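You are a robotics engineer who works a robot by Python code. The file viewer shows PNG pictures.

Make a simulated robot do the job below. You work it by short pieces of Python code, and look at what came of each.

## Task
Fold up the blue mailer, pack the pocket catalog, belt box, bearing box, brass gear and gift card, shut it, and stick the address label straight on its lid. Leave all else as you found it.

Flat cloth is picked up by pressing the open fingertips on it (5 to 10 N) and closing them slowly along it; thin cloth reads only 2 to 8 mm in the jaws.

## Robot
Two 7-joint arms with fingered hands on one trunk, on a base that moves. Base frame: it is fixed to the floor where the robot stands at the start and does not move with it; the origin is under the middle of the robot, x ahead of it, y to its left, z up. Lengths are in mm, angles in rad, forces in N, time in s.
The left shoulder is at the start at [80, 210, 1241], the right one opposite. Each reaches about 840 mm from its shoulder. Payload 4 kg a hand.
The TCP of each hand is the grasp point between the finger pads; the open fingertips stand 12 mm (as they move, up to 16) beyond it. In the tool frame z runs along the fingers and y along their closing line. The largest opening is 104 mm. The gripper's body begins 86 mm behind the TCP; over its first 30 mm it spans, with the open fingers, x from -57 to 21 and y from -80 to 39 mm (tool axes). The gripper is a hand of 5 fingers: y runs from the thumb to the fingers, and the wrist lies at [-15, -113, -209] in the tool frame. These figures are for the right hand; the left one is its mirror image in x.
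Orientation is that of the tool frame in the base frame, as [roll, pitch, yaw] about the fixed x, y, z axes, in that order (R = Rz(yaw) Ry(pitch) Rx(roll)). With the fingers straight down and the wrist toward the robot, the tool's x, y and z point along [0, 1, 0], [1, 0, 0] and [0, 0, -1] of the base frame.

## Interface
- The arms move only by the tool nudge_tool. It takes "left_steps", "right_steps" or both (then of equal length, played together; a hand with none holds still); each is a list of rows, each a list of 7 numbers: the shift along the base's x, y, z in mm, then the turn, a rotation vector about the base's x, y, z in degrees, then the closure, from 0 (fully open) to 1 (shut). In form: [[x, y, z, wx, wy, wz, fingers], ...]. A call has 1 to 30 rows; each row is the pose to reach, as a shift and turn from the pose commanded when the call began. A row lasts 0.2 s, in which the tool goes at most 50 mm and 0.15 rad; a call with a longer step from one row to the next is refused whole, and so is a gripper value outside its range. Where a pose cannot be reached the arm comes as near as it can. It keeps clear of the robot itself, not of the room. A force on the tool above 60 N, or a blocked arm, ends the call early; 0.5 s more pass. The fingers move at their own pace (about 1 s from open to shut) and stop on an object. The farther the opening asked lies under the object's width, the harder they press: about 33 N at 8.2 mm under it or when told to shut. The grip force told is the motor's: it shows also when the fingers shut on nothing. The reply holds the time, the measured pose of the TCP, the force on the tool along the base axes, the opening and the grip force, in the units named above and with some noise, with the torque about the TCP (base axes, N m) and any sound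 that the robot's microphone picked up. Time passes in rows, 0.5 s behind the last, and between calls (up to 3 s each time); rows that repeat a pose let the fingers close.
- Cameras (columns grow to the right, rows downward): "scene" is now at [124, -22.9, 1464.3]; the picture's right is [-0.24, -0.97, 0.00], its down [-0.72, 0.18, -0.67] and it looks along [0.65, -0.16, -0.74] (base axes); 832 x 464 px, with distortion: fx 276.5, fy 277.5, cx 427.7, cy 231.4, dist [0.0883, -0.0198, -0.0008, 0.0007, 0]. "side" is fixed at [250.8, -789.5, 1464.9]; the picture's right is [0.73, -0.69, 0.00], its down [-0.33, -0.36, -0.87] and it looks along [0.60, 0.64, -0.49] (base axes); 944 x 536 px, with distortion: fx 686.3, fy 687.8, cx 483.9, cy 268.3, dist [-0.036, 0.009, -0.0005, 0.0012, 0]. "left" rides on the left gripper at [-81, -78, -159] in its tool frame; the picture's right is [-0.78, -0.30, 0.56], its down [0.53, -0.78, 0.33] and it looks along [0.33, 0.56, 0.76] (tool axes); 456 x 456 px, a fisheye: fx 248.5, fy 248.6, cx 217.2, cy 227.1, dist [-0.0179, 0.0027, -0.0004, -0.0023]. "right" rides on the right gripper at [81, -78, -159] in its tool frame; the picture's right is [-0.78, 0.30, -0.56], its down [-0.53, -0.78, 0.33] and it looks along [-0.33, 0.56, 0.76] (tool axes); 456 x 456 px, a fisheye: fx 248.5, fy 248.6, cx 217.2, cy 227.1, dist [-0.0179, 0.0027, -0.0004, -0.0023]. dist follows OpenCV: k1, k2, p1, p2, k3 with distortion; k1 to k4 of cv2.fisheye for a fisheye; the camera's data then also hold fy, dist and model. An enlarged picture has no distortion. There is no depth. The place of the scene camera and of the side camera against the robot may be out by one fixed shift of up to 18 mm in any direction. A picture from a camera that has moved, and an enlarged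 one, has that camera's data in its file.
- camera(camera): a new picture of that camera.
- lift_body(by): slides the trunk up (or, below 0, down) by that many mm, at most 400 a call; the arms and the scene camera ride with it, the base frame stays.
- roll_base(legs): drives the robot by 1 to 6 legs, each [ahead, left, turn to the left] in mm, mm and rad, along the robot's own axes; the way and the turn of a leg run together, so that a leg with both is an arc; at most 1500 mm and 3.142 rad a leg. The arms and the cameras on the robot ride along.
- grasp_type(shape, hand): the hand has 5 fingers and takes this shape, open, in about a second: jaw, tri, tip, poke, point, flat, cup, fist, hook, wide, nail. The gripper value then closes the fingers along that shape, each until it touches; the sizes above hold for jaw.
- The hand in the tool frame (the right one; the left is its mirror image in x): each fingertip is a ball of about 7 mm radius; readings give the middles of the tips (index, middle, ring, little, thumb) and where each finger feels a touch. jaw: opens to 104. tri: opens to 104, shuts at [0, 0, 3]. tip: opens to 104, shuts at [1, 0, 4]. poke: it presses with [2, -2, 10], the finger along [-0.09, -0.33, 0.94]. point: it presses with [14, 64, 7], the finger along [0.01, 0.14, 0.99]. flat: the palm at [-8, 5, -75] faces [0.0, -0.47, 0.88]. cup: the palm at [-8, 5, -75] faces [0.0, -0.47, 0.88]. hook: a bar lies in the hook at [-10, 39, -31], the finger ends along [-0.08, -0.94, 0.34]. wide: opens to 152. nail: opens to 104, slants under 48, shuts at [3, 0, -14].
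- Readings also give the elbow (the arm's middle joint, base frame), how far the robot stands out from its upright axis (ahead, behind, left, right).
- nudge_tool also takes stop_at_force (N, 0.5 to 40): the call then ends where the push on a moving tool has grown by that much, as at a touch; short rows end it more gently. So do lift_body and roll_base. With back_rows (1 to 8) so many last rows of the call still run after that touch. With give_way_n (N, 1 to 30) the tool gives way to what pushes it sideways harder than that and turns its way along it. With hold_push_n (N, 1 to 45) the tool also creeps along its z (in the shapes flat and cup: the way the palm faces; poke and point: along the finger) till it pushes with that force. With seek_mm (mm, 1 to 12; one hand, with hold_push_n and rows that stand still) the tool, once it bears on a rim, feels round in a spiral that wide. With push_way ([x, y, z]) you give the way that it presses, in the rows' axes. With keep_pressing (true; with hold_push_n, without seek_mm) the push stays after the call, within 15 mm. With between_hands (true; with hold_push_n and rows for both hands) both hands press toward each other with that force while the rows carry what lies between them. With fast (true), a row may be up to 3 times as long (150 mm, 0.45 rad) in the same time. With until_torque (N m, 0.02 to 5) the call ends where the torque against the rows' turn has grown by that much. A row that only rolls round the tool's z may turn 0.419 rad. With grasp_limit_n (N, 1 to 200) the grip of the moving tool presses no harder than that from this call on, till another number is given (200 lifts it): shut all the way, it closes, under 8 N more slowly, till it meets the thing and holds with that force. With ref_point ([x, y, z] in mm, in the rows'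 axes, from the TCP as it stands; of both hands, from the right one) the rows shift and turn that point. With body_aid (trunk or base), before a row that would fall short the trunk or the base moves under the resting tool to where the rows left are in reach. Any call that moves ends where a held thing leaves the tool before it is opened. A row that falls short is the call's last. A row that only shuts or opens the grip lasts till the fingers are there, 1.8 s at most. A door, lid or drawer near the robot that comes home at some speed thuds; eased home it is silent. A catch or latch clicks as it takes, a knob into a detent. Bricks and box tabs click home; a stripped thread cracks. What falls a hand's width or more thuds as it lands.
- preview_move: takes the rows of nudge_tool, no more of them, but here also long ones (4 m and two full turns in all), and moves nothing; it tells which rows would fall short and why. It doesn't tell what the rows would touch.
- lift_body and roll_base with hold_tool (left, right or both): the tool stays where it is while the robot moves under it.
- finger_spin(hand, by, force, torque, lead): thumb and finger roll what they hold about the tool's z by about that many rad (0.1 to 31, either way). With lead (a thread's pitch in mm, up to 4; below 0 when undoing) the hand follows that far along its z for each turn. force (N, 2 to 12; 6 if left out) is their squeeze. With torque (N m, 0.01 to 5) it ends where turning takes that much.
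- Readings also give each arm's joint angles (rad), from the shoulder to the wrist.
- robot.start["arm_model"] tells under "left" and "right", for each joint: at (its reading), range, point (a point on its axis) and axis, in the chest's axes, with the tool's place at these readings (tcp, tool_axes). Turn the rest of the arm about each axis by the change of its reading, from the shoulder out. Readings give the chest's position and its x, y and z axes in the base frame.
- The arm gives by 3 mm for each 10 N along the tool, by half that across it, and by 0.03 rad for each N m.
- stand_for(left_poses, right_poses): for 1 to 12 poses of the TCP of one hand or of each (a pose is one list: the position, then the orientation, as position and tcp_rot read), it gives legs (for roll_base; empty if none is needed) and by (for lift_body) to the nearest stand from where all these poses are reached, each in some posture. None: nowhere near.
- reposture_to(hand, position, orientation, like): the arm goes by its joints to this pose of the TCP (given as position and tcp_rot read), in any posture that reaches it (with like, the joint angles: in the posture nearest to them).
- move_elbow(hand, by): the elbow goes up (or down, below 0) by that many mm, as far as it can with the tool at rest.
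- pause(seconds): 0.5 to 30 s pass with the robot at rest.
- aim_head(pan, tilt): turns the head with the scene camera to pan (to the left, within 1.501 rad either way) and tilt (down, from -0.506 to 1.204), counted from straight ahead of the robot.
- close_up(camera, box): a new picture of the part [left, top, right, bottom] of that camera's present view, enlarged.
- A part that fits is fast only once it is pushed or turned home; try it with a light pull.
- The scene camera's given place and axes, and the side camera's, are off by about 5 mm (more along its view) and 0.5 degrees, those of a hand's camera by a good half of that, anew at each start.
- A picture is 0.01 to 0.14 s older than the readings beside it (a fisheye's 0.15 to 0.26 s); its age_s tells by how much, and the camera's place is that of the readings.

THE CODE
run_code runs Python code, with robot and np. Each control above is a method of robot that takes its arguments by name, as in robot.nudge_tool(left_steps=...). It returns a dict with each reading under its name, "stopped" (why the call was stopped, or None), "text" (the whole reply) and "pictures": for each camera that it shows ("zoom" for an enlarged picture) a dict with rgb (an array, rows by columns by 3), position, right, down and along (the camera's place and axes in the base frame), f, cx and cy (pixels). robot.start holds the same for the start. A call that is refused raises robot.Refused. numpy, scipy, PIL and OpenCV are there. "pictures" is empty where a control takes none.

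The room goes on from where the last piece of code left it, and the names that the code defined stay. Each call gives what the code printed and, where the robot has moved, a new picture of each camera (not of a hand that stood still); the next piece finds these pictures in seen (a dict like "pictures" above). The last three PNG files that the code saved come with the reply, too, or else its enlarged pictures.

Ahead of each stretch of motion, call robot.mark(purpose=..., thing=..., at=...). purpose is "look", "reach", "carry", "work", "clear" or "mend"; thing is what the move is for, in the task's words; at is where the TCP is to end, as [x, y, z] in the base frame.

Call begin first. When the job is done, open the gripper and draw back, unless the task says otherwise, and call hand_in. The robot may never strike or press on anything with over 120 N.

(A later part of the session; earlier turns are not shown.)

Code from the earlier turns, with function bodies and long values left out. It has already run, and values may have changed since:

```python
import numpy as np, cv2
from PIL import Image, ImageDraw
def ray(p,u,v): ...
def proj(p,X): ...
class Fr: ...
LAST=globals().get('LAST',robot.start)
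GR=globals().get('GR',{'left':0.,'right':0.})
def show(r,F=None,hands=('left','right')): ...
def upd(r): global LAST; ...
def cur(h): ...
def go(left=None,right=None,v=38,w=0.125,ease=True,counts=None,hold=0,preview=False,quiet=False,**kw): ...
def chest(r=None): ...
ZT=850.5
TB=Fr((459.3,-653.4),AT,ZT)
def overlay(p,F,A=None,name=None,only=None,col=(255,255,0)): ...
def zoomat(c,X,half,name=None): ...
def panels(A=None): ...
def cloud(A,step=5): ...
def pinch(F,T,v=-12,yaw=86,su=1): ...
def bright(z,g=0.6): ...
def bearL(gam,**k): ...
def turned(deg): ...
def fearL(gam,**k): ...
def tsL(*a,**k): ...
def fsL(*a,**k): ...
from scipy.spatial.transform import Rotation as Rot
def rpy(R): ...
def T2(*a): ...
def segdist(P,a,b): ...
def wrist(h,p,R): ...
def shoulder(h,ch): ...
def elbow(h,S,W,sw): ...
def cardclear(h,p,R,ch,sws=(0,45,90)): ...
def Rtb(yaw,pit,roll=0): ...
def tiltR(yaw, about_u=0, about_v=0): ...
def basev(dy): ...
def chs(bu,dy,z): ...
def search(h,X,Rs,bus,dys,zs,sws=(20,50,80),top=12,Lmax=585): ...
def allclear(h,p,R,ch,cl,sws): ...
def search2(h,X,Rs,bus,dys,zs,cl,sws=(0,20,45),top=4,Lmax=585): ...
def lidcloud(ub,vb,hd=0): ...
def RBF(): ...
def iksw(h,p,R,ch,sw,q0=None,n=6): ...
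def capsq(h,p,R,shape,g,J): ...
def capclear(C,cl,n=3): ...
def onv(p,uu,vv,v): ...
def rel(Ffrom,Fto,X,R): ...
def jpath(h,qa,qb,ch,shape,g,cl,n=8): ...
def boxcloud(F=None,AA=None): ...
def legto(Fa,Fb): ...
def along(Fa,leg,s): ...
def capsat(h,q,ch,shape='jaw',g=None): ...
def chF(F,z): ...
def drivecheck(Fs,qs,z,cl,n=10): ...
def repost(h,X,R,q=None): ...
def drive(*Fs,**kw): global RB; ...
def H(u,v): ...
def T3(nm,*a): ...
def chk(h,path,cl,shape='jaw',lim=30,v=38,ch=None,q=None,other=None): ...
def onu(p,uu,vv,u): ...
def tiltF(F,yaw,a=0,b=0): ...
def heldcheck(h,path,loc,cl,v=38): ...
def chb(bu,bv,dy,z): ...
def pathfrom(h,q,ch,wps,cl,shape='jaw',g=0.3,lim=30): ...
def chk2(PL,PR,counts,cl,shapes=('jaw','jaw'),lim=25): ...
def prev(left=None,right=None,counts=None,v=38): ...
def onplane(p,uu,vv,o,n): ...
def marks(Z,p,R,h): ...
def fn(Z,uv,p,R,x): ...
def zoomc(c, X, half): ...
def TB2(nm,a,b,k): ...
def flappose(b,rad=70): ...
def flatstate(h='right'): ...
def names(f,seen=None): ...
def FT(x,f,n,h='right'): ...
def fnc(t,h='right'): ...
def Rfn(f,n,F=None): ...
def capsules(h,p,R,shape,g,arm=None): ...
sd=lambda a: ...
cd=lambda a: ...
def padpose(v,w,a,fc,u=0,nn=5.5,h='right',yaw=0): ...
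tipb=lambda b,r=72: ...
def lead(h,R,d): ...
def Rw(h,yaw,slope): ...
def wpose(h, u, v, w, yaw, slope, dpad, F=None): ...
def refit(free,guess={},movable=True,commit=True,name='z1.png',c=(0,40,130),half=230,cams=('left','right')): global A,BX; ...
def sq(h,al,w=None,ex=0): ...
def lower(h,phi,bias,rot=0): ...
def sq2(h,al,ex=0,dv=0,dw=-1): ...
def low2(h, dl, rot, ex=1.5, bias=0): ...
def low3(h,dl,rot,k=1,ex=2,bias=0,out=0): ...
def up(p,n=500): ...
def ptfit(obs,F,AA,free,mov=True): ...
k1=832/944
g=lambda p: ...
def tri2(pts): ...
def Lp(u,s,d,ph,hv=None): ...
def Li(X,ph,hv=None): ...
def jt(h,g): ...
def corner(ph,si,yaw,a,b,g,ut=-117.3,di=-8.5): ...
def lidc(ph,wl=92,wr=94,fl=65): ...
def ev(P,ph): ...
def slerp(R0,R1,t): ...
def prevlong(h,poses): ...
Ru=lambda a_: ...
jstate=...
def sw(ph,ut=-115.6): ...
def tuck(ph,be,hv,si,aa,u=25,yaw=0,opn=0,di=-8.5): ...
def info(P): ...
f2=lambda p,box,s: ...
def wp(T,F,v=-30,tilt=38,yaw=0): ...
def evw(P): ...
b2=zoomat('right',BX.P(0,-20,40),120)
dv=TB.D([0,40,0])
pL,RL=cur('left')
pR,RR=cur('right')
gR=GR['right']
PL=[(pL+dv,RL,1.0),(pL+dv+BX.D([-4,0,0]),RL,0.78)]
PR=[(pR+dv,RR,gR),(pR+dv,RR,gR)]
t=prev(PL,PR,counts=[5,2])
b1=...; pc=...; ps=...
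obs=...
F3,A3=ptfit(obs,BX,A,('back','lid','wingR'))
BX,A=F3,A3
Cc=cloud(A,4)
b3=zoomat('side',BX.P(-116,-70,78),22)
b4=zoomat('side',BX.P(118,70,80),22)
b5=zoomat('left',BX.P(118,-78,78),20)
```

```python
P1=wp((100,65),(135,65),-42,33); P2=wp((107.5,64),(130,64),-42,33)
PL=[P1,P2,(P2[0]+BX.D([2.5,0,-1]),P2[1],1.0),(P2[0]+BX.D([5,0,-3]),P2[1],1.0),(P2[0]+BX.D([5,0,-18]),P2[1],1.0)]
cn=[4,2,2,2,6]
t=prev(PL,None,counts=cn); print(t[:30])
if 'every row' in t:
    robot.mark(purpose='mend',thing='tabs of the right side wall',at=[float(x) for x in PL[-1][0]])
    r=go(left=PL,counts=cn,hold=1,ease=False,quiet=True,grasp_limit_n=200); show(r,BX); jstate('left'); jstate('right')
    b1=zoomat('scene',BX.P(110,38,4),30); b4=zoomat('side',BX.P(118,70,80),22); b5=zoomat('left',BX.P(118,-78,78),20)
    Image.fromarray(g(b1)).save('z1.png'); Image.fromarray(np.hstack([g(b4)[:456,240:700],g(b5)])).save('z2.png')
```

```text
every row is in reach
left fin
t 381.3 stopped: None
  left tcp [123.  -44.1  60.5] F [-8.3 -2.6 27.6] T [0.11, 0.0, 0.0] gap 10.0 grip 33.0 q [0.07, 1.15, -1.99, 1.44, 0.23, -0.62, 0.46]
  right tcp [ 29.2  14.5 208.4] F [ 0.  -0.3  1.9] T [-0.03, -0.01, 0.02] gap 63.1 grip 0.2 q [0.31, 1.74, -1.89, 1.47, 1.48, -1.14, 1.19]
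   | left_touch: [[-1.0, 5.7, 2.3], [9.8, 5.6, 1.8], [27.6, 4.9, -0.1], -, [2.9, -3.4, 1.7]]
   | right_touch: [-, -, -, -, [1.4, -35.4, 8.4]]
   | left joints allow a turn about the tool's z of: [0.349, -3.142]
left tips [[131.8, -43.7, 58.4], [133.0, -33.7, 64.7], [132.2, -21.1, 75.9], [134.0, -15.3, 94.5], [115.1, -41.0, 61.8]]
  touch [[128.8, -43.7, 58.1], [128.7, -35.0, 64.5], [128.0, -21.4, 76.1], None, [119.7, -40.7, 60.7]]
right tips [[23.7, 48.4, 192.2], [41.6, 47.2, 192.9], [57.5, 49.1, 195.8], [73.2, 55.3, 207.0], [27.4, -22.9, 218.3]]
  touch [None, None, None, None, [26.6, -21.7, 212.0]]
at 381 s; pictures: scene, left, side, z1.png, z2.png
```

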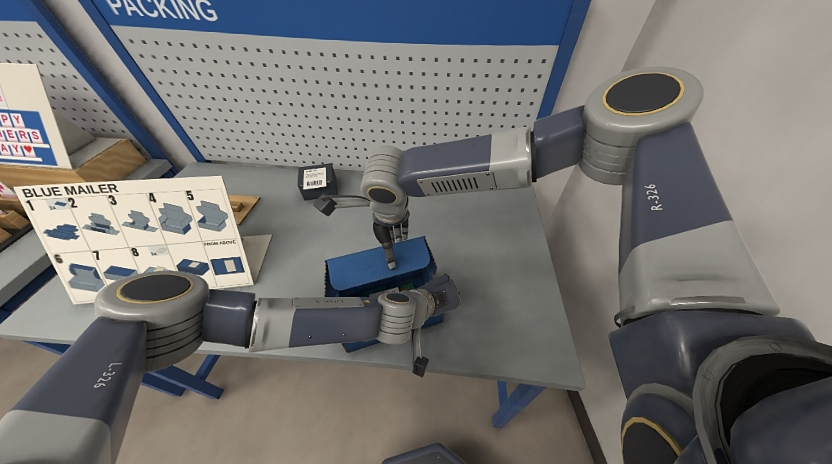

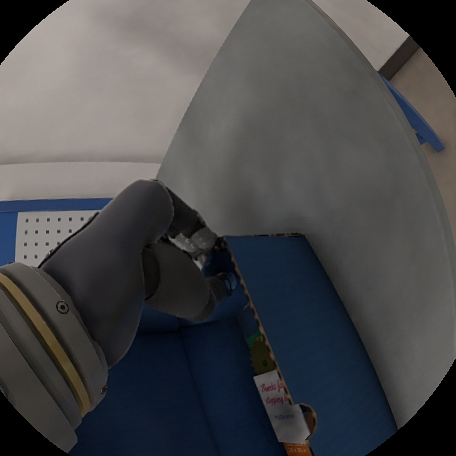

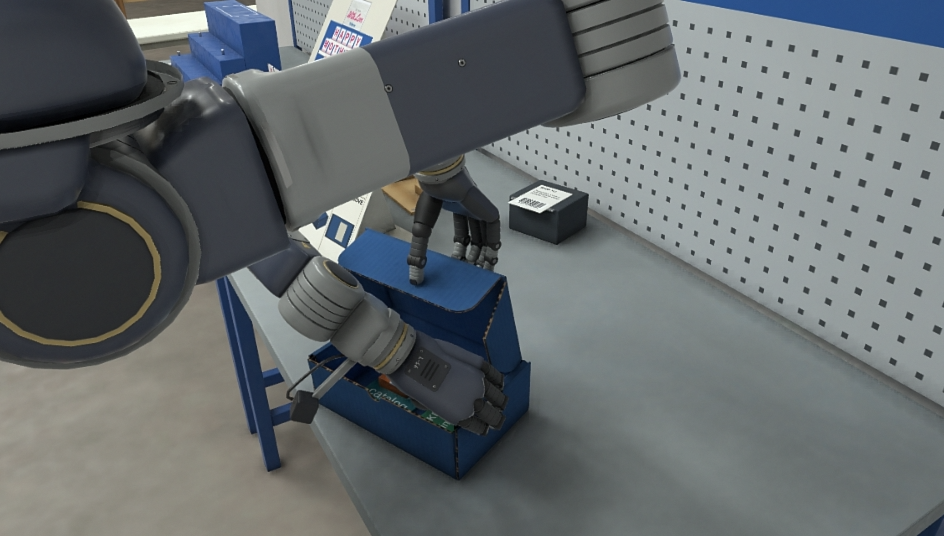

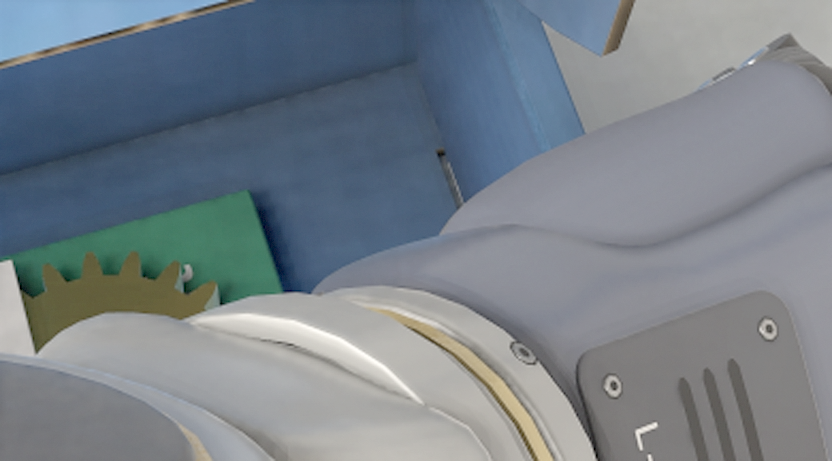

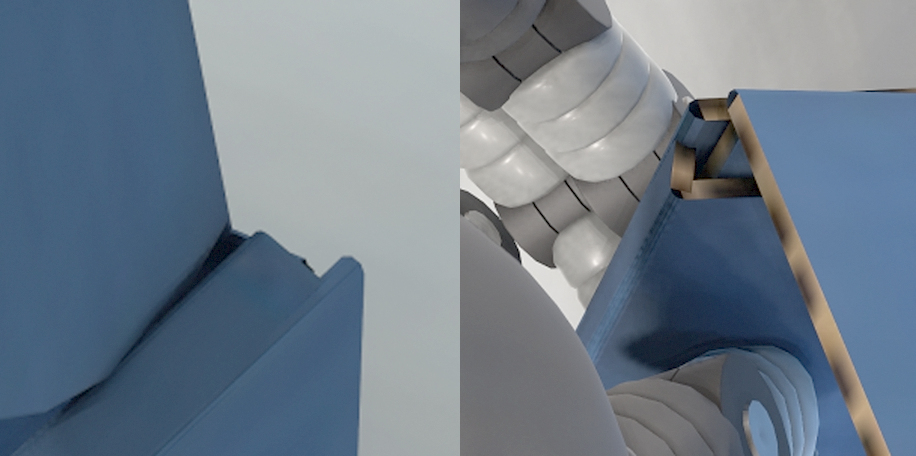

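```python
pc0=PL[-1][0]; Rc0=PL[-1][1]; print(BX.inv(cur('left')[0]).round(1),BX.inv(pc0).round(1))
d_=BX.D([-6,0,-7])
r=upd(robot.nudge_tool(left_steps=[[*map(float,d_*s),0,0,0,1.0] for s in (0.25,0.5,0.75,1,1)])); show(r,BX); jstate('left')
b1=zoomat('scene',BX.P(114,38,4),22); b4=zoomat('side',BX.P(118,70,80),22); b5=zoomat('left',BX.P(118,-78,78),20)
Image.fromarray(g(b1)).save('z1.png'); Image.fromarray(np.hstack([g(b4)[:456,240:700],g(b5)])).save('z2.png')
```

```text
[123.  -44.1  60.5] [124.1 -43.3  48. ]
t 382.6 stopped: None
  left tcp [123.2 -44.2  57.4] F [-0.3 -0.7 30.7] T [0.18, -0.06, -0.04] gap 10.5 grip 33.4 q [0.09, 1.13, -2.0, 1.44, 0.2, -0.6, 0.48]
  right tcp [ 30.8  13.3 207.6] F [-0.5 -0.   2.8] T [-0.11, 0.05, -0.04] gap 60.1 grip 0.0 q [0.31, 1.74, -1.9, 1.47, 1.48, -1.14, 1.2]
   | left_touch: [[-1.2, 6.8, 2.6], [10.1, 7.1, 2.2], [28.1, 6.5, 0.3], -, [4.7, -2.6, -0.2]]
   | right_touch: [-, -, -, -, [1.7, -35.4, 8.0]]
   | left joints allow a turn about the tool's z of: [0.524, -3.142]
left tips [[133.2, -43.6, 55.8], [133.8, -33.7, 60.9], [133.2, -21.4, 73.7], [134.2, -15.6, 91.6], [116.2, -39.8, 60.3]]
  touch [[130.1, -43.9, 54.6], [130.4, -34.8, 61.4], [129.9, -21.0, 73.1], None, [120.6, -40.4, 60.2]]
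at 383 s; pictures: scene, left, side, z1.png, z2.png
```

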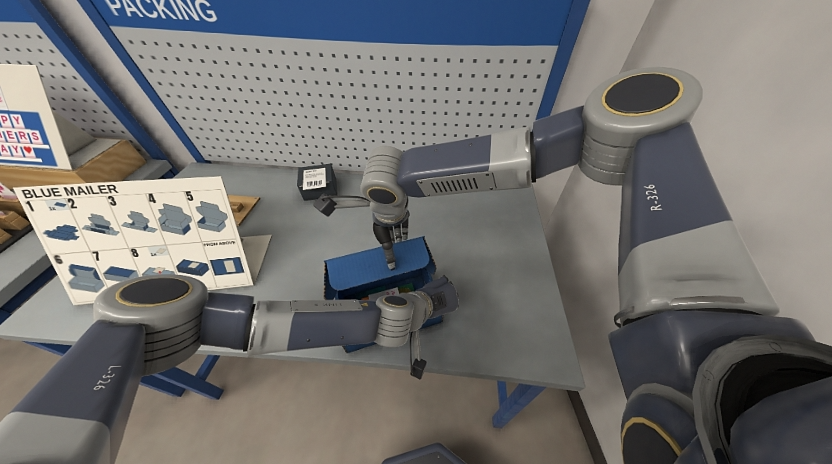

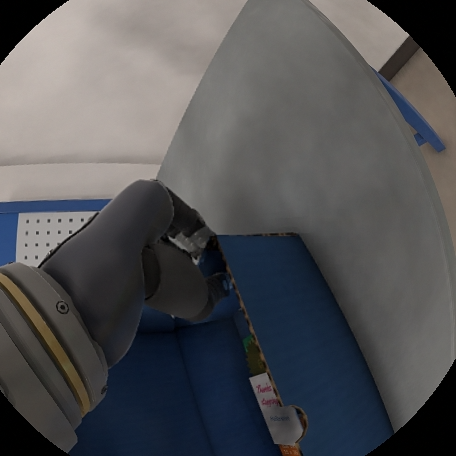

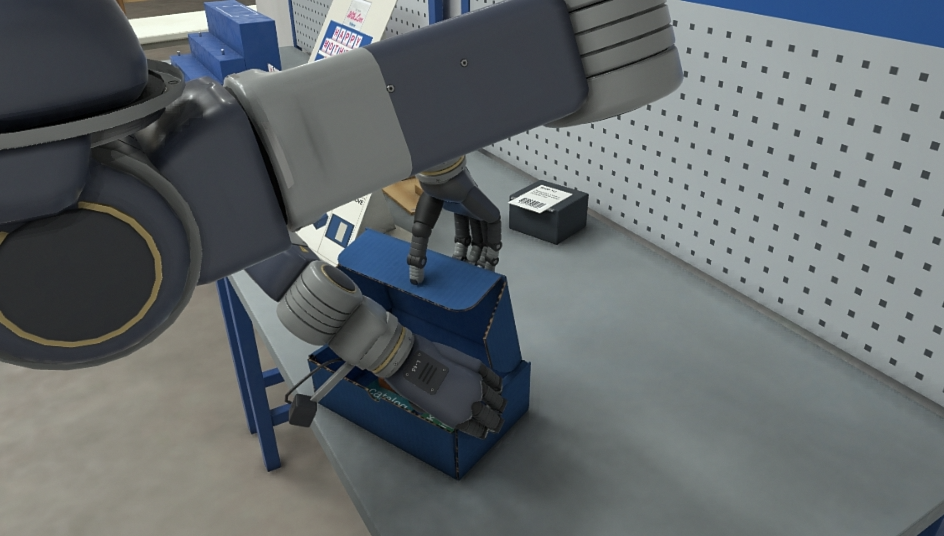

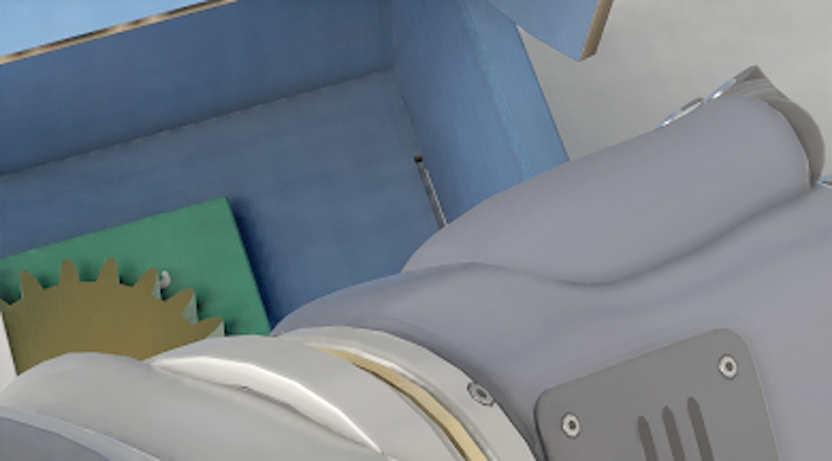

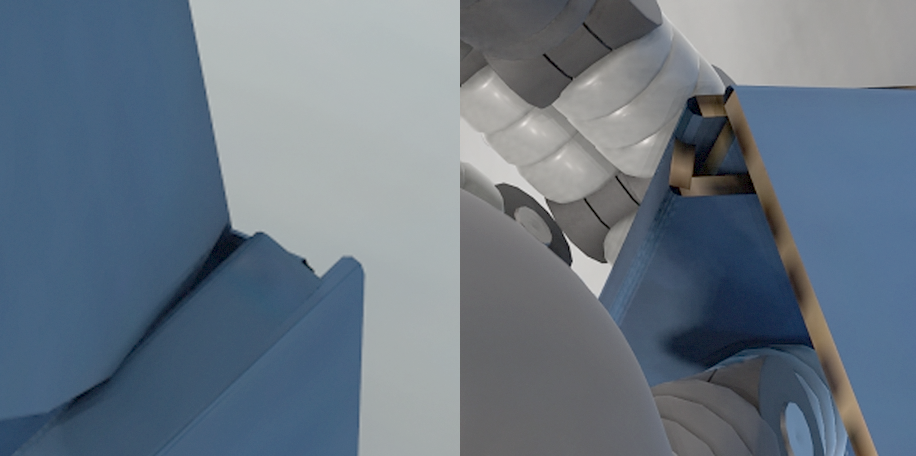

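```python
d_=BX.D([4,4,7])
r=upd(robot.nudge_tool(left_steps=[[*map(float,d_*s),0,0,0,g_] for s,g_ in ((0.3,0.88),(0.7,0.8),(1,0.77),(1,0.77))])); GR['left']=0.77; show(r,BX); jstate('left')
b1=zoomat('scene',BX.P(114,38,4),22); b4=zoomat('side',BX.P(118,70,80),22); b5=zoomat('left',BX.P(118,-78,78),20)
Image.fromarray(g(b1)).save('z1.png'); Image.fromarray(np.hstack([g(b4)[:456,240:700],g(b5)])).save('z2.png')
```

```text
t 383.9 stopped: None
  left tcp [122.9 -40.2  48.8] F [-0.8 -0.4  0.4] T [-0.02, 0.04, -0.01] gap 25.0 grip 0.1 q [0.07, 1.14, -2.01, 1.41, 0.23, -0.59, 0.48]
  right tcp [ 30.9  14.2 207.9] F [-0.2 -0.3  2.2] T [-0.09, -0.03, -0.06] gap 59.2 grip 0.0 q [0.31, 1.74, -1.89, 1.48, 1.48, -1.15, 1.2]
   | right_touch: [-, -, -, -, [0.5, -34.0, 8.2]]
   | left joints allow a turn about the tool's z of: [0.349, -3.142]
left tips [[141.5, -42.0, 43.6], [142.9, -28.4, 52.1], [143.4, -16.8, 64.3], [144.4, -10.5, 82.3], [99.1, -39.7, 45.2]]
at 384 s; pictures: scene, left, side, z1.png, z2.png
```

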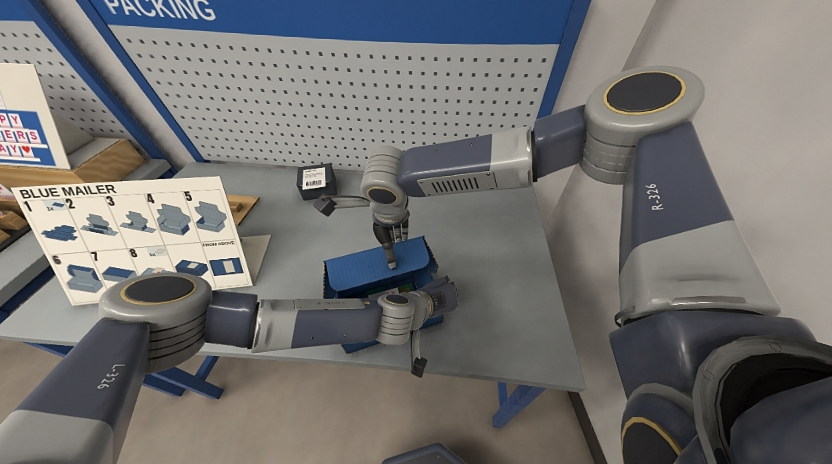

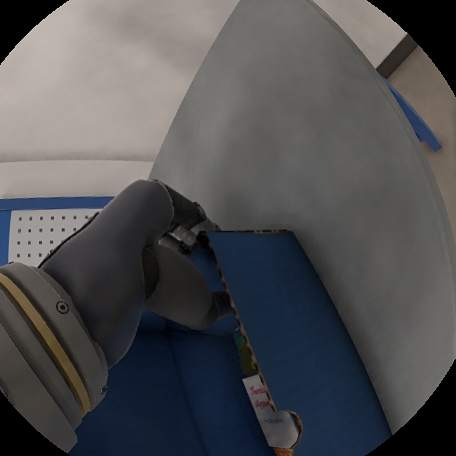

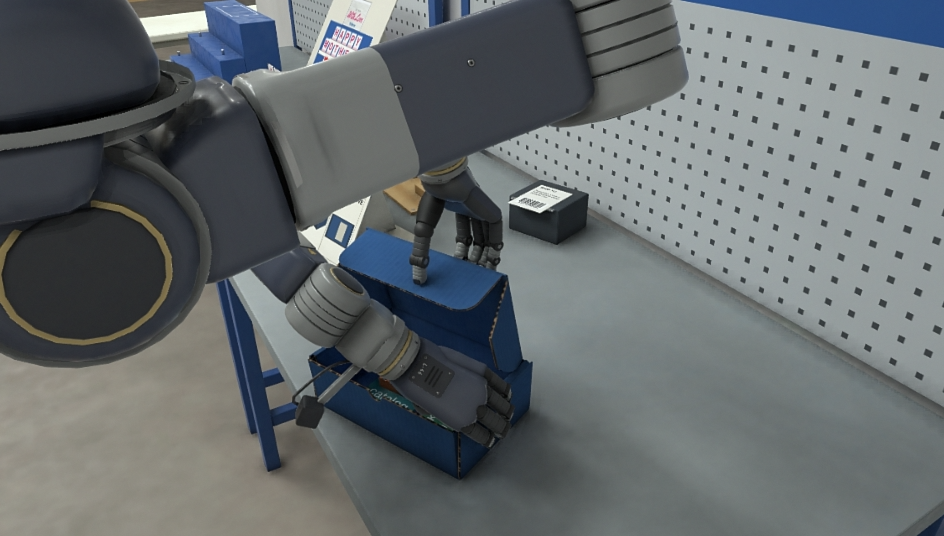

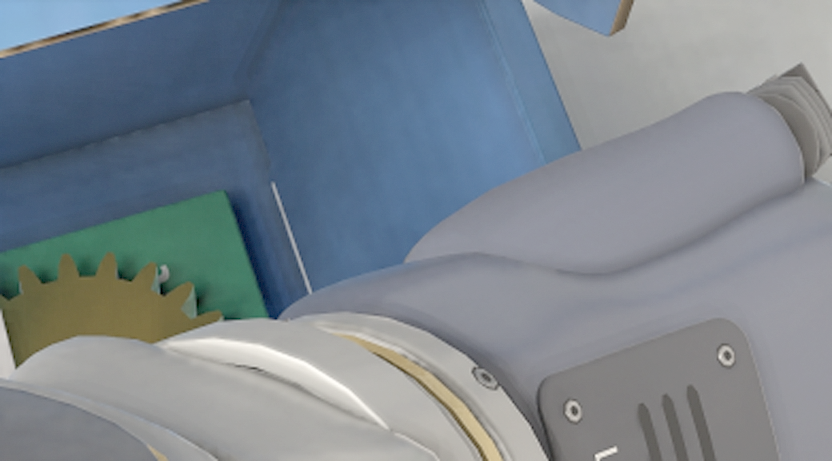

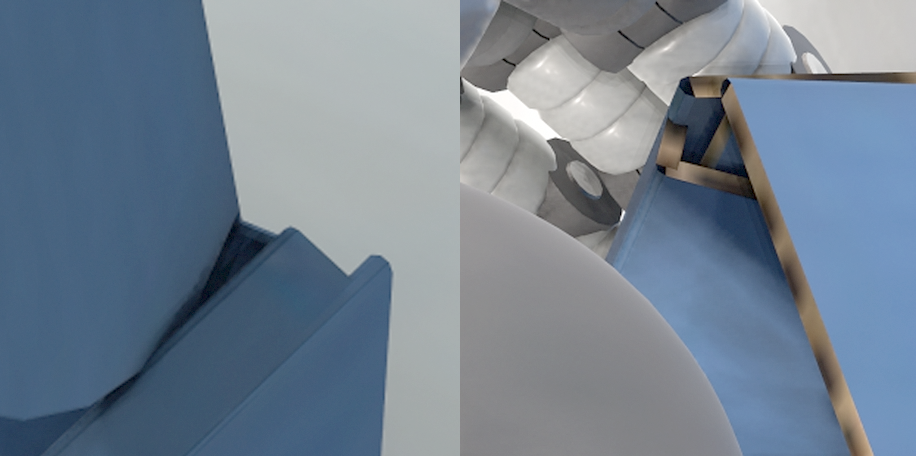

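```python
BX=Fr(BX.P(5.5,0,0)[:2],BX.a,ZT)
def wq(uc,w,v,tilt,roll,g_):
    # jaw centred on u=uc; roll>0: top of the hand leans inward, thumb lower
    R=Ru(tilt)@Rot.from_rotvec(np.radians(-roll)*BX.D([0,1,0])).as_matrix()@BX.R(-90,0,0)
    return BX.P(uc,v,w)-R@np.array([0,0,2.4]),R,g_
print(BX.inv(cur('left')[0]).round(1),BX.inv(wq(116,48,-39,33,0,1)[0]).round(1), BX.inv(BX.o+100*wq(116,48,-39,33,8,1)[1][:,1]).round(1))
PL=[wq(117,66,-42,31,0,0.79),wq(116,65,-42,31,0,0.92),wq(114,63,-42,31,2,1.0),wq(112,58,-42,31,4,1.0),wq(109,38,-42,31,8,1.0)]
cn=[3,2,2,2,6]
t=prev(PL,None,counts=cn); print(t[:30])
if 'every row' in t:
    robot.mark(purpose='mend',thing='tabs of the right side wall',at=[float(x) for x in PL[-1][0]])
    r=go(left=PL,counts=cn,hold=1,ease=False,quiet=True); show(r,BX); jstate('left')
    b1=zoomat('scene',BX.P(110,38,4),22); b4=zoomat('side',BX.P(113,70,80),22); b5=zoomat('left',BX.P(113,-78,78),20)
    Image.fromarray(g(b1)).save('z1.png'); Image.fromarray(np.hstack([g(b4)[:456,240:700],g(b5)])).save('z2.png')
```

```text
[117.4 -40.2  48.8] [116.  -40.3  50. ] [99.  -7.6 11.7]
every row is in reach
left fin
t 388.3 stopped: None
  left tcp [112.6 -44.8  57.4] F [ 2.  -1.3 34.6] T [0.1, -0.26, -0.01] gap 10.0 grip 32.9 q [0.23, 1.07, -1.99, 1.44, 0.14, -0.38, 0.43]
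  right tcp [ 24.4  13.7 207.6] F [-0.6  0.4  1.9] T [-0.05, -0.0, 0.01] gap 61.9 grip 0.1 q [0.31, 1.74, -1.9, 1.47, 1.48, -1.14, 1.19]
   | left_touch: [[-5.2, 10.2, 3.8], [12.1, 9.8, 2.9], [28.3, 10.2, 0.2], -, [3.7, 2.0, -1.3]]
   | right_touch: [-, -, -, -, [0.5, -33.9, 8.9]]
   | left joints allow a turn about the tool's z of: [0.524, -3.316]
left tips [[127.2, -49.2, 52.9], [127.1, -33.7, 62.4], [127.1, -21.4, 73.2], [118.7, -15.1, 91.5], [109.5, -41.1, 59.4]]
  touch [[123.3, -48.1, 52.9], [122.6, -33.8, 62.7], [122.5, -21.4, 73.6], None, [114.3, -42.5, 60.7]]
at 388 s; pictures: scene, left, side, z1.png, z2.png
```

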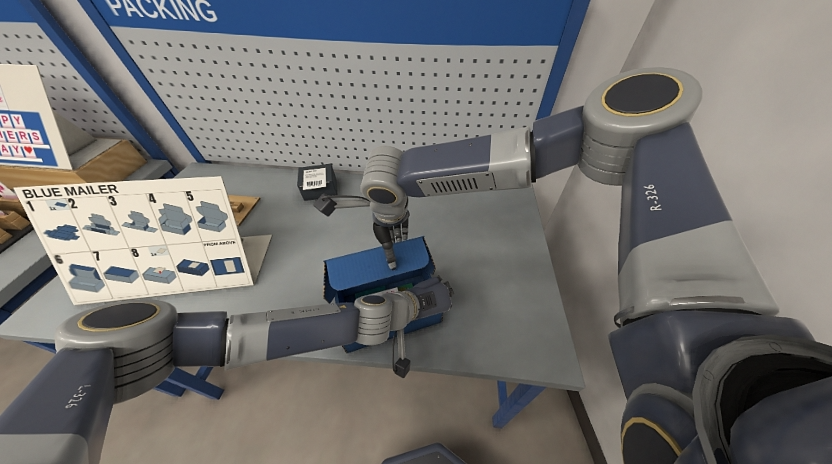

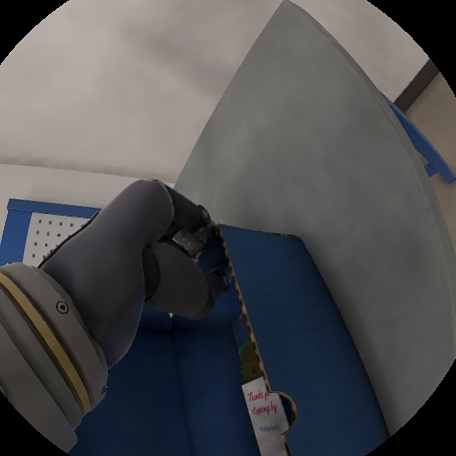

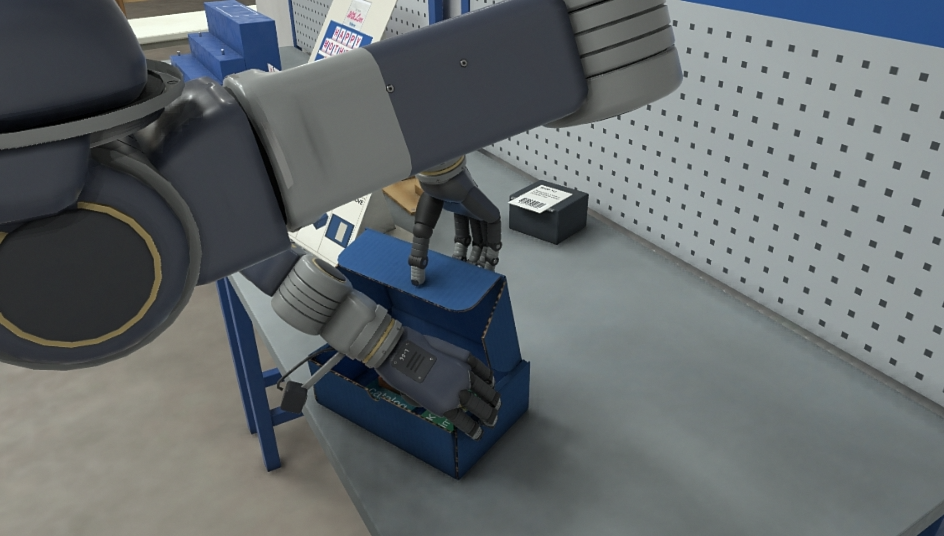

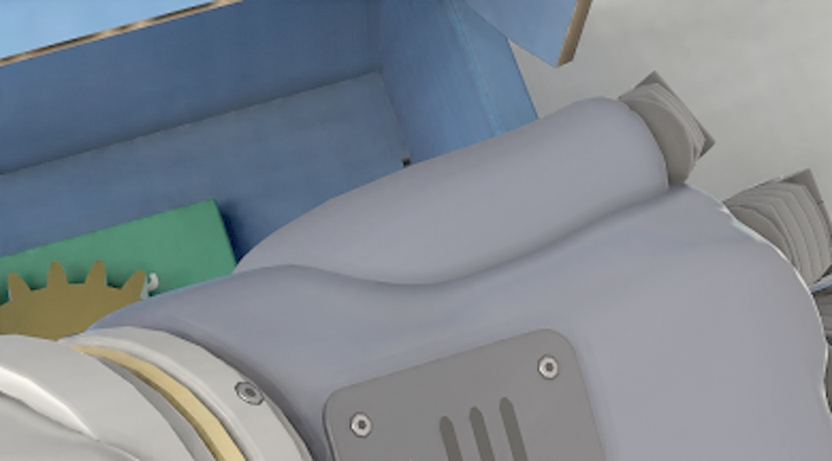

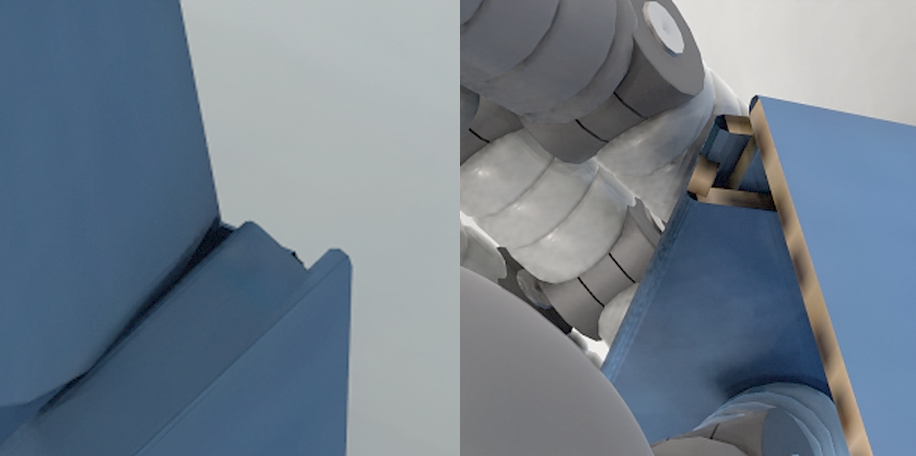

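```python
b5=zoomat('left',BX.P(117,-77,79),9); b3=zoomat('side',BX.P(-118,-76,80),12); b4=zoomat('side',BX.P(117,76,82),12)
Image.fromarray(np.array(Image.fromarray(g(b5)).resize((912,912),Image.LANCZOS))).save('z1.png'); Image.fromarray(g(b3)).save('z2.png'); Image.fromarray(g(b4)).save('z3.png')
print(np.round(panels(A)['innerR'],1).tolist(),np.round(panels(A)['frontR'],1).tolist(),np.round(panels(A)['backR'],1).tolist())
```

```text
[[113.5, -74.0, 81.1], [110.8, -72.0, 5.2], [110.8, 72.0, 5.2], [113.5, 74.0, 81.1]] [[118.0, -77.3, 4.5], [118.0, -7.6, 11.2], [118.0, -5.9, 14.4], [118.0, -11.1, 68.1], [118.0, -36.2, 78.8], [118.0, -84.3, 77.2]] [[118.0, 77.0, 4.5], [118.0, 7.0, 3.6], [118.0, 4.9, 6.5], [118.0, 4.2, 60.5], [118.0, 28.0, 73.9], [118.0, 76.0, 77.5]]
at 388 s; pictures: z1.png, z2.png, z3.png
```

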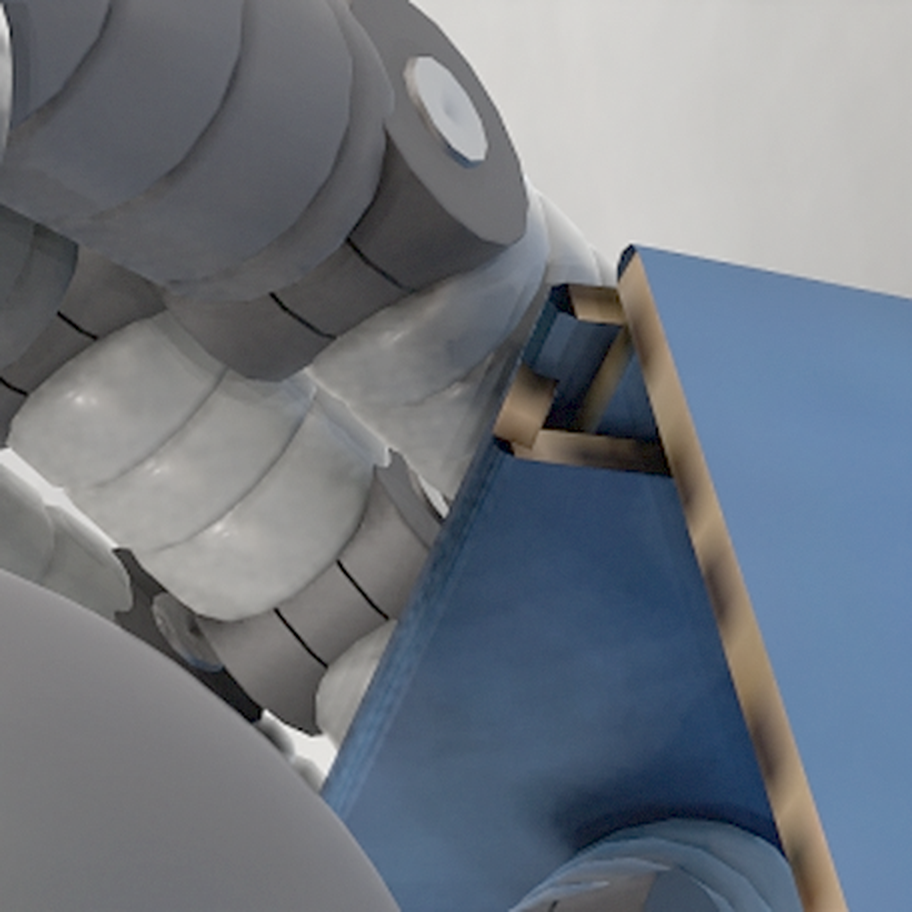

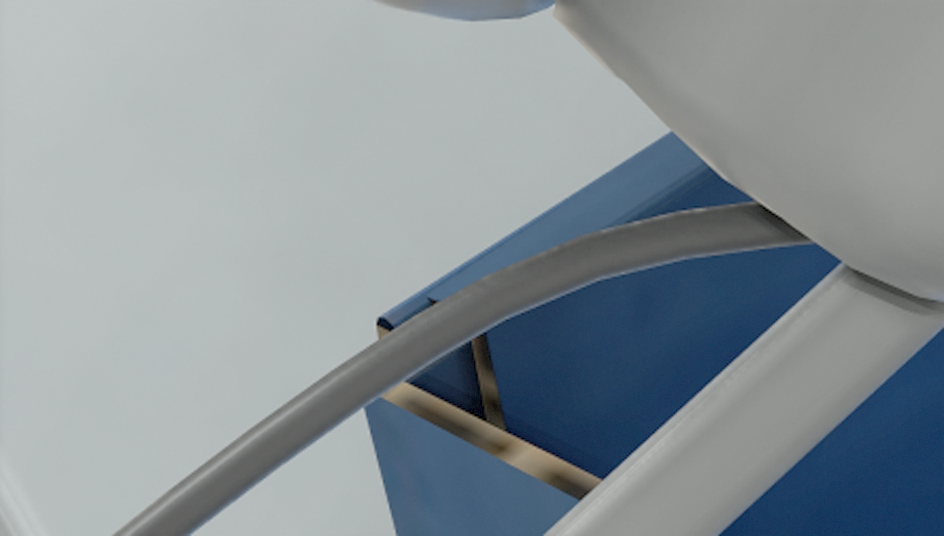

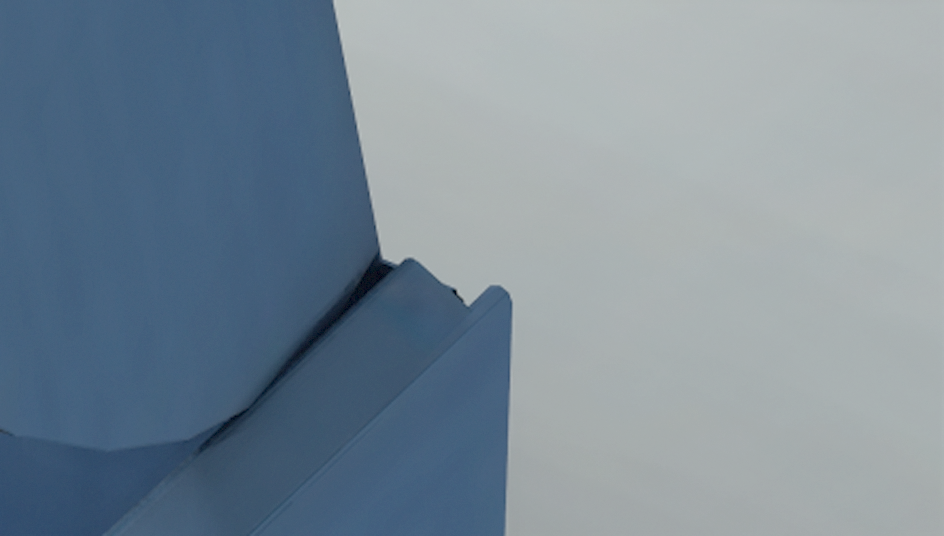

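```python
def onbv(p,uv,vv,F=None):
    F=F or BX; o=np.array(p['position'],float); d_=np.array(ray(p,*uv)); d_=d_[1] if d_.ndim==2 else d_
    lo=F.inv(o); ld=F.inv(o+d_)-lo; return lo+ld*(vv-lo[1])/ld[1]
print('cam',BX.inv(np.array(b5['position'])).round())
for vv in (-74,):
    for nm,uv in (('strip top outer',(521,365)),('strip top inner',(494,432)),('strip bot outer',(559,383)),('strip bot inner',(533,447)),('inner top-in',(514,456)),('inner low-in',(674,477)),('inner top-out',(540,429)),('inner low-out',(660,441))):
        print(nm,onbv(b5,(uv[0]/2,uv[1]/2),vv).round(1))
for nm,uv in (('outer top',(568,284)),('outer top in',(575,318)),('outer low',(618,291)),('outer apex',(549,295))): print(nm,onbv(b5,(uv[0]/2,uv[1]/2),-78).round(1))
for nm,uv in (('strip inner',(417,261)),('strip outer',(467,306)),('wall apex',(499,286)),('wall outer',(512,303))): print(nm,onbv(b4,uv,74 if 'strip' in nm else 78).round(1))
```

```text
cam [   9. -191.  137.]
strip top outer [126.6 -74.   72.6]
strip top inner [121.6 -74.   75.1]
strip bot outer [125.6 -74.   70.7]
strip bot inner [120.8 -74.   73.1]
inner top-in [120.1 -74.   74.3]
inner low-in [119.7 -74.   65.5]
inner top-out [122.1 -74.   72.5]
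inner low-out [122.1 -74.   65.7]
outer top [128.9 -78.   71. ]
outer top in [126.4 -78.   71.1]
outer low [128.8 -78.   68.1]
outer apex [127.9 -78.   72.2]
strip inner [112.8  74.   82.1]
strip outer [118.   74.   79.7]
wall apex [118.5  78.   79.6]
wall outer [119.9  78.   78.5]
at 388 s; pictures: none, as the robot has not moved
```

```python
zz=zoomat('side',BX.P(-121.5,-70,78),22); X0=BX.P(-117,-74,81)
J=np.array([np.array(proj(zz,X0+BX.D(e))).ravel()[:2]-np.array(proj(zz,X0)).ravel()[:2] for e in ([1,0,0],[0,0,1])]).T; print(J)
for nm,dd in (('left strip top edge',(180-135,285-272)),('left inner panel',(205-187,400-295)),('front wall top edge',(305-70,455-350))):
    s=np.linalg.solve(J,dd); print(nm,s.round(1),np.degrees(np.arctan2(s[1],s[0])).round())
zz=zoomat('side',BX.P(-116,37,4),18); Image.fromarray(g(zz)).save('z1.png')
zz=zoomat('scene',BX.P(-118,-78,78),25); Image.fromarray(g(zz)).save('z2.png')
```

```text
[[ 7.8 -1.4]
 [ 4.1 -9.4]]
left strip top edge [6.  1.3] 12.0
left inner panel [  0.4 -11. ] -88.0
front wall top edge [30.6  2.3] 4.0
at 388 s; pictures: z1.png, z2.png
```

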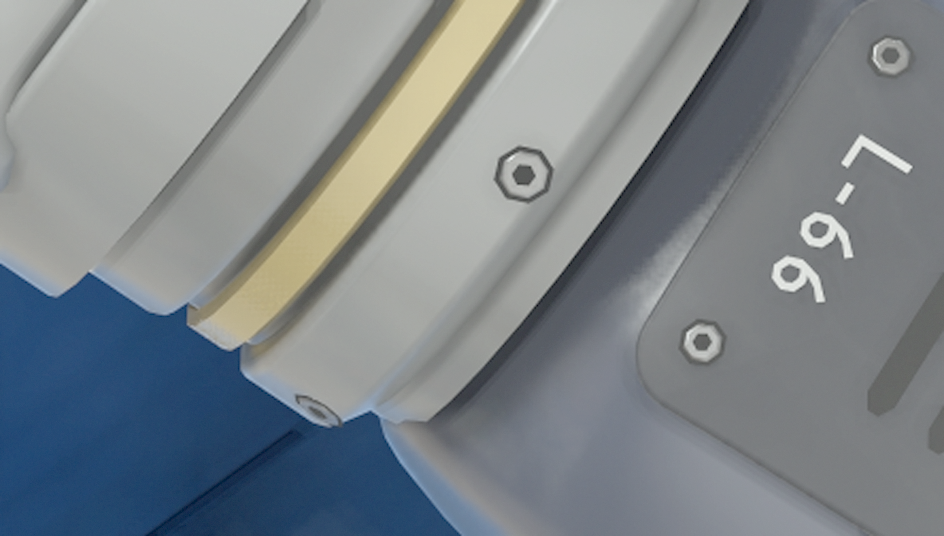

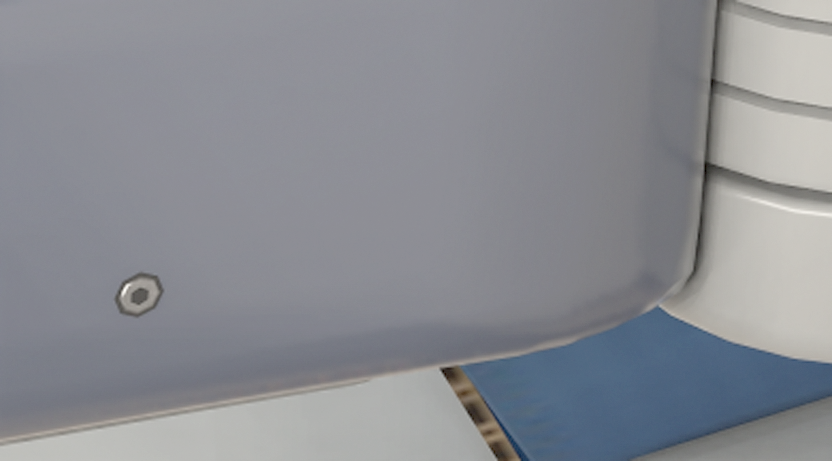

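```python
robot.mark(purpose='mend',thing='tabs of the right side wall',at=[float(x) for x in BX.P(110,-43,45)])
rows=[[*map(float,BX.D(d_)),0,0,0,1.0] for d_ in ([-1,0,0],[-1.5,1,-2],[-1.5,1,-5],[-1.5,1,-8],[-1.5,1,-10],[-1.5,1,-10])]
r=upd(robot.nudge_tool(left_steps=rows,grasp_limit_n=15)); show(r,BX); jstate('left')
b5=zoomat('left',BX.P(117,-77,79),14); b4=zoomat('side',BX.P(117,76,82),12)
Image.fromarray(np.hstack([g(b4)[:456,240:700],g(b5)])).save('z1.png')
```

```text
t 390.0 stopped: None
  left tcp [112.6 -43.3  39.2] F [ 8.4 -0.2 16.2] T [0.02, 0.17, -0.2] gap 11.2 grip 15.6 q [0.21, 1.04, -2.0, 1.4, 0.12, -0.36, 0.43]
  right tcp [ 26.2  14.  207.9] F [-1.1  0.4  2. ] T [-0.05, 0.01, -0.04] gap 63.5 grip 0.1 q [0.31, 1.74, -1.89, 1.47, 1.48, -1.15, 1.2]
   | left_touch: [[-6.5, 8.4, 3.3], [10.3, 9.3, 1.8], [26.4, 9.3, 0.2], [45.7, 9.5, -11.6], [3.4, 0.0, 0.8]]
   | right_touch: [-, -, -, -, [0.9, -34.9, 9.1]]
   | left joints allow a turn about the tool's z of: [0.524, -3.316]
left tips [[126.6, -47.2, 34.6], [127.1, -32.5, 42.8], [126.6, -21.2, 54.9], [124.5, -10.9, 74.2], [107.5, -40.8, 39.3]]
  touch [[121.4, -47.8, 34.1], [122.2, -34.3, 44.2], [122.1, -21.4, 53.9], [120.6, -11.0, 74.0], [112.8, -39.9, 40.3]]
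at 390 s; pictures: scene, left, side, z1.png
```

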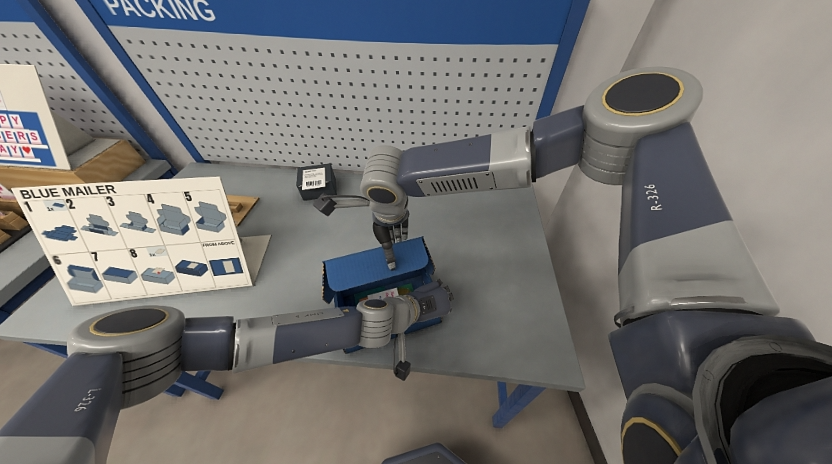

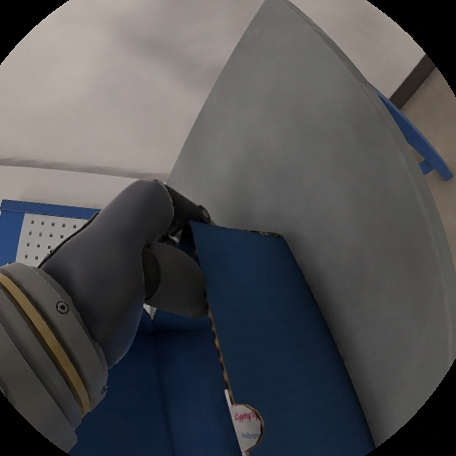

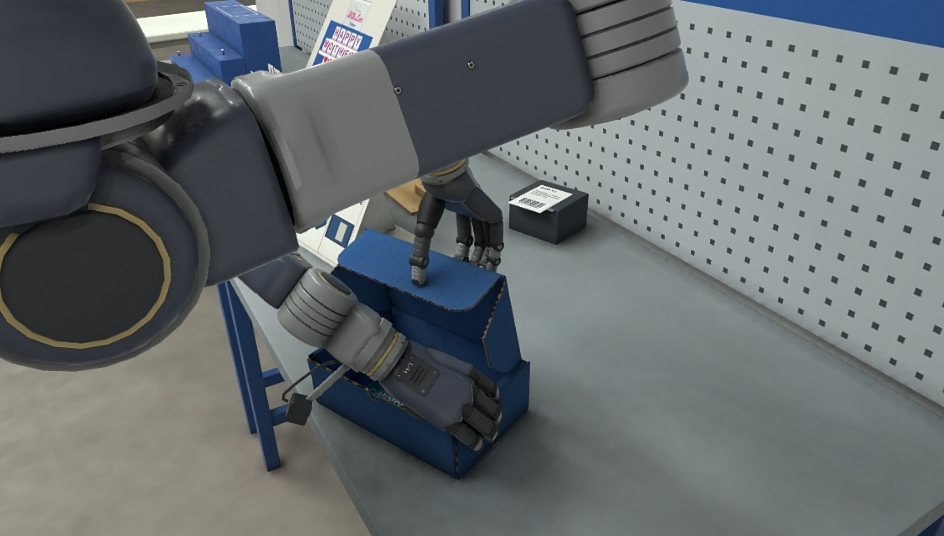

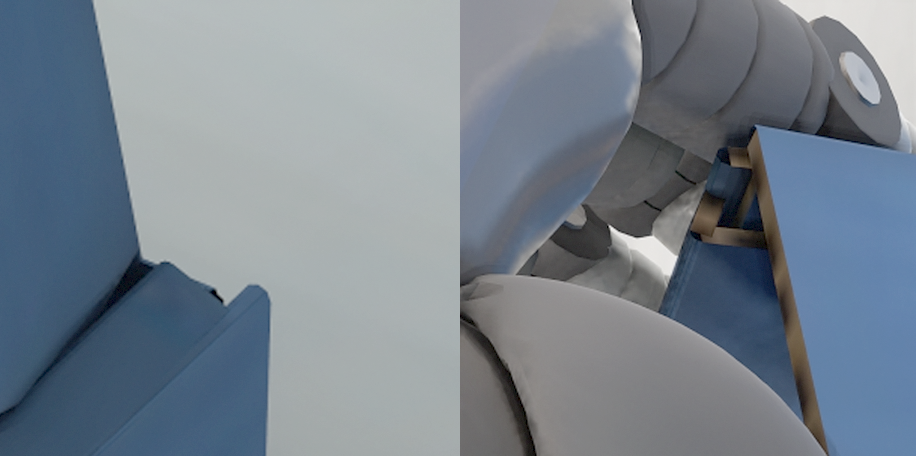

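```python
def strip(tag=''):
    b4=zoomat('side',BX.P(117,76,82),7); im=Image.fromarray(g(b4)).crop((272,120,672,420)).resize((1200,900),Image.BICUBIC); arr=np.array(im).astype(float); arr=np.clip((arr-60)*1.6,0,255).astype(np.uint8); Image.fromarray(arr).save('z1.png'); return b4
b4=strip(); b1=zoomat('scene',BX.P(110,45,4),16); Image.fromarray(g(b1)).save('z2.png')
b4o=zoomat('side',BX.P(117,76,82),12)
for a_,b_ in (((170+240,263),(228+240,306)),((417,261),(467,306))):
    d_=onbv(b4o,a_,74)-onbv(b4o,b_,74); print(d_.round(1),np.degrees(np.arctan2(d_[2],-d_[0])).round())
```

```text
[-6.   0.   1.8] 17.0
[-5.2  0.   2.4] 25.0
at 390 s; pictures: z1.png, z2.png
```

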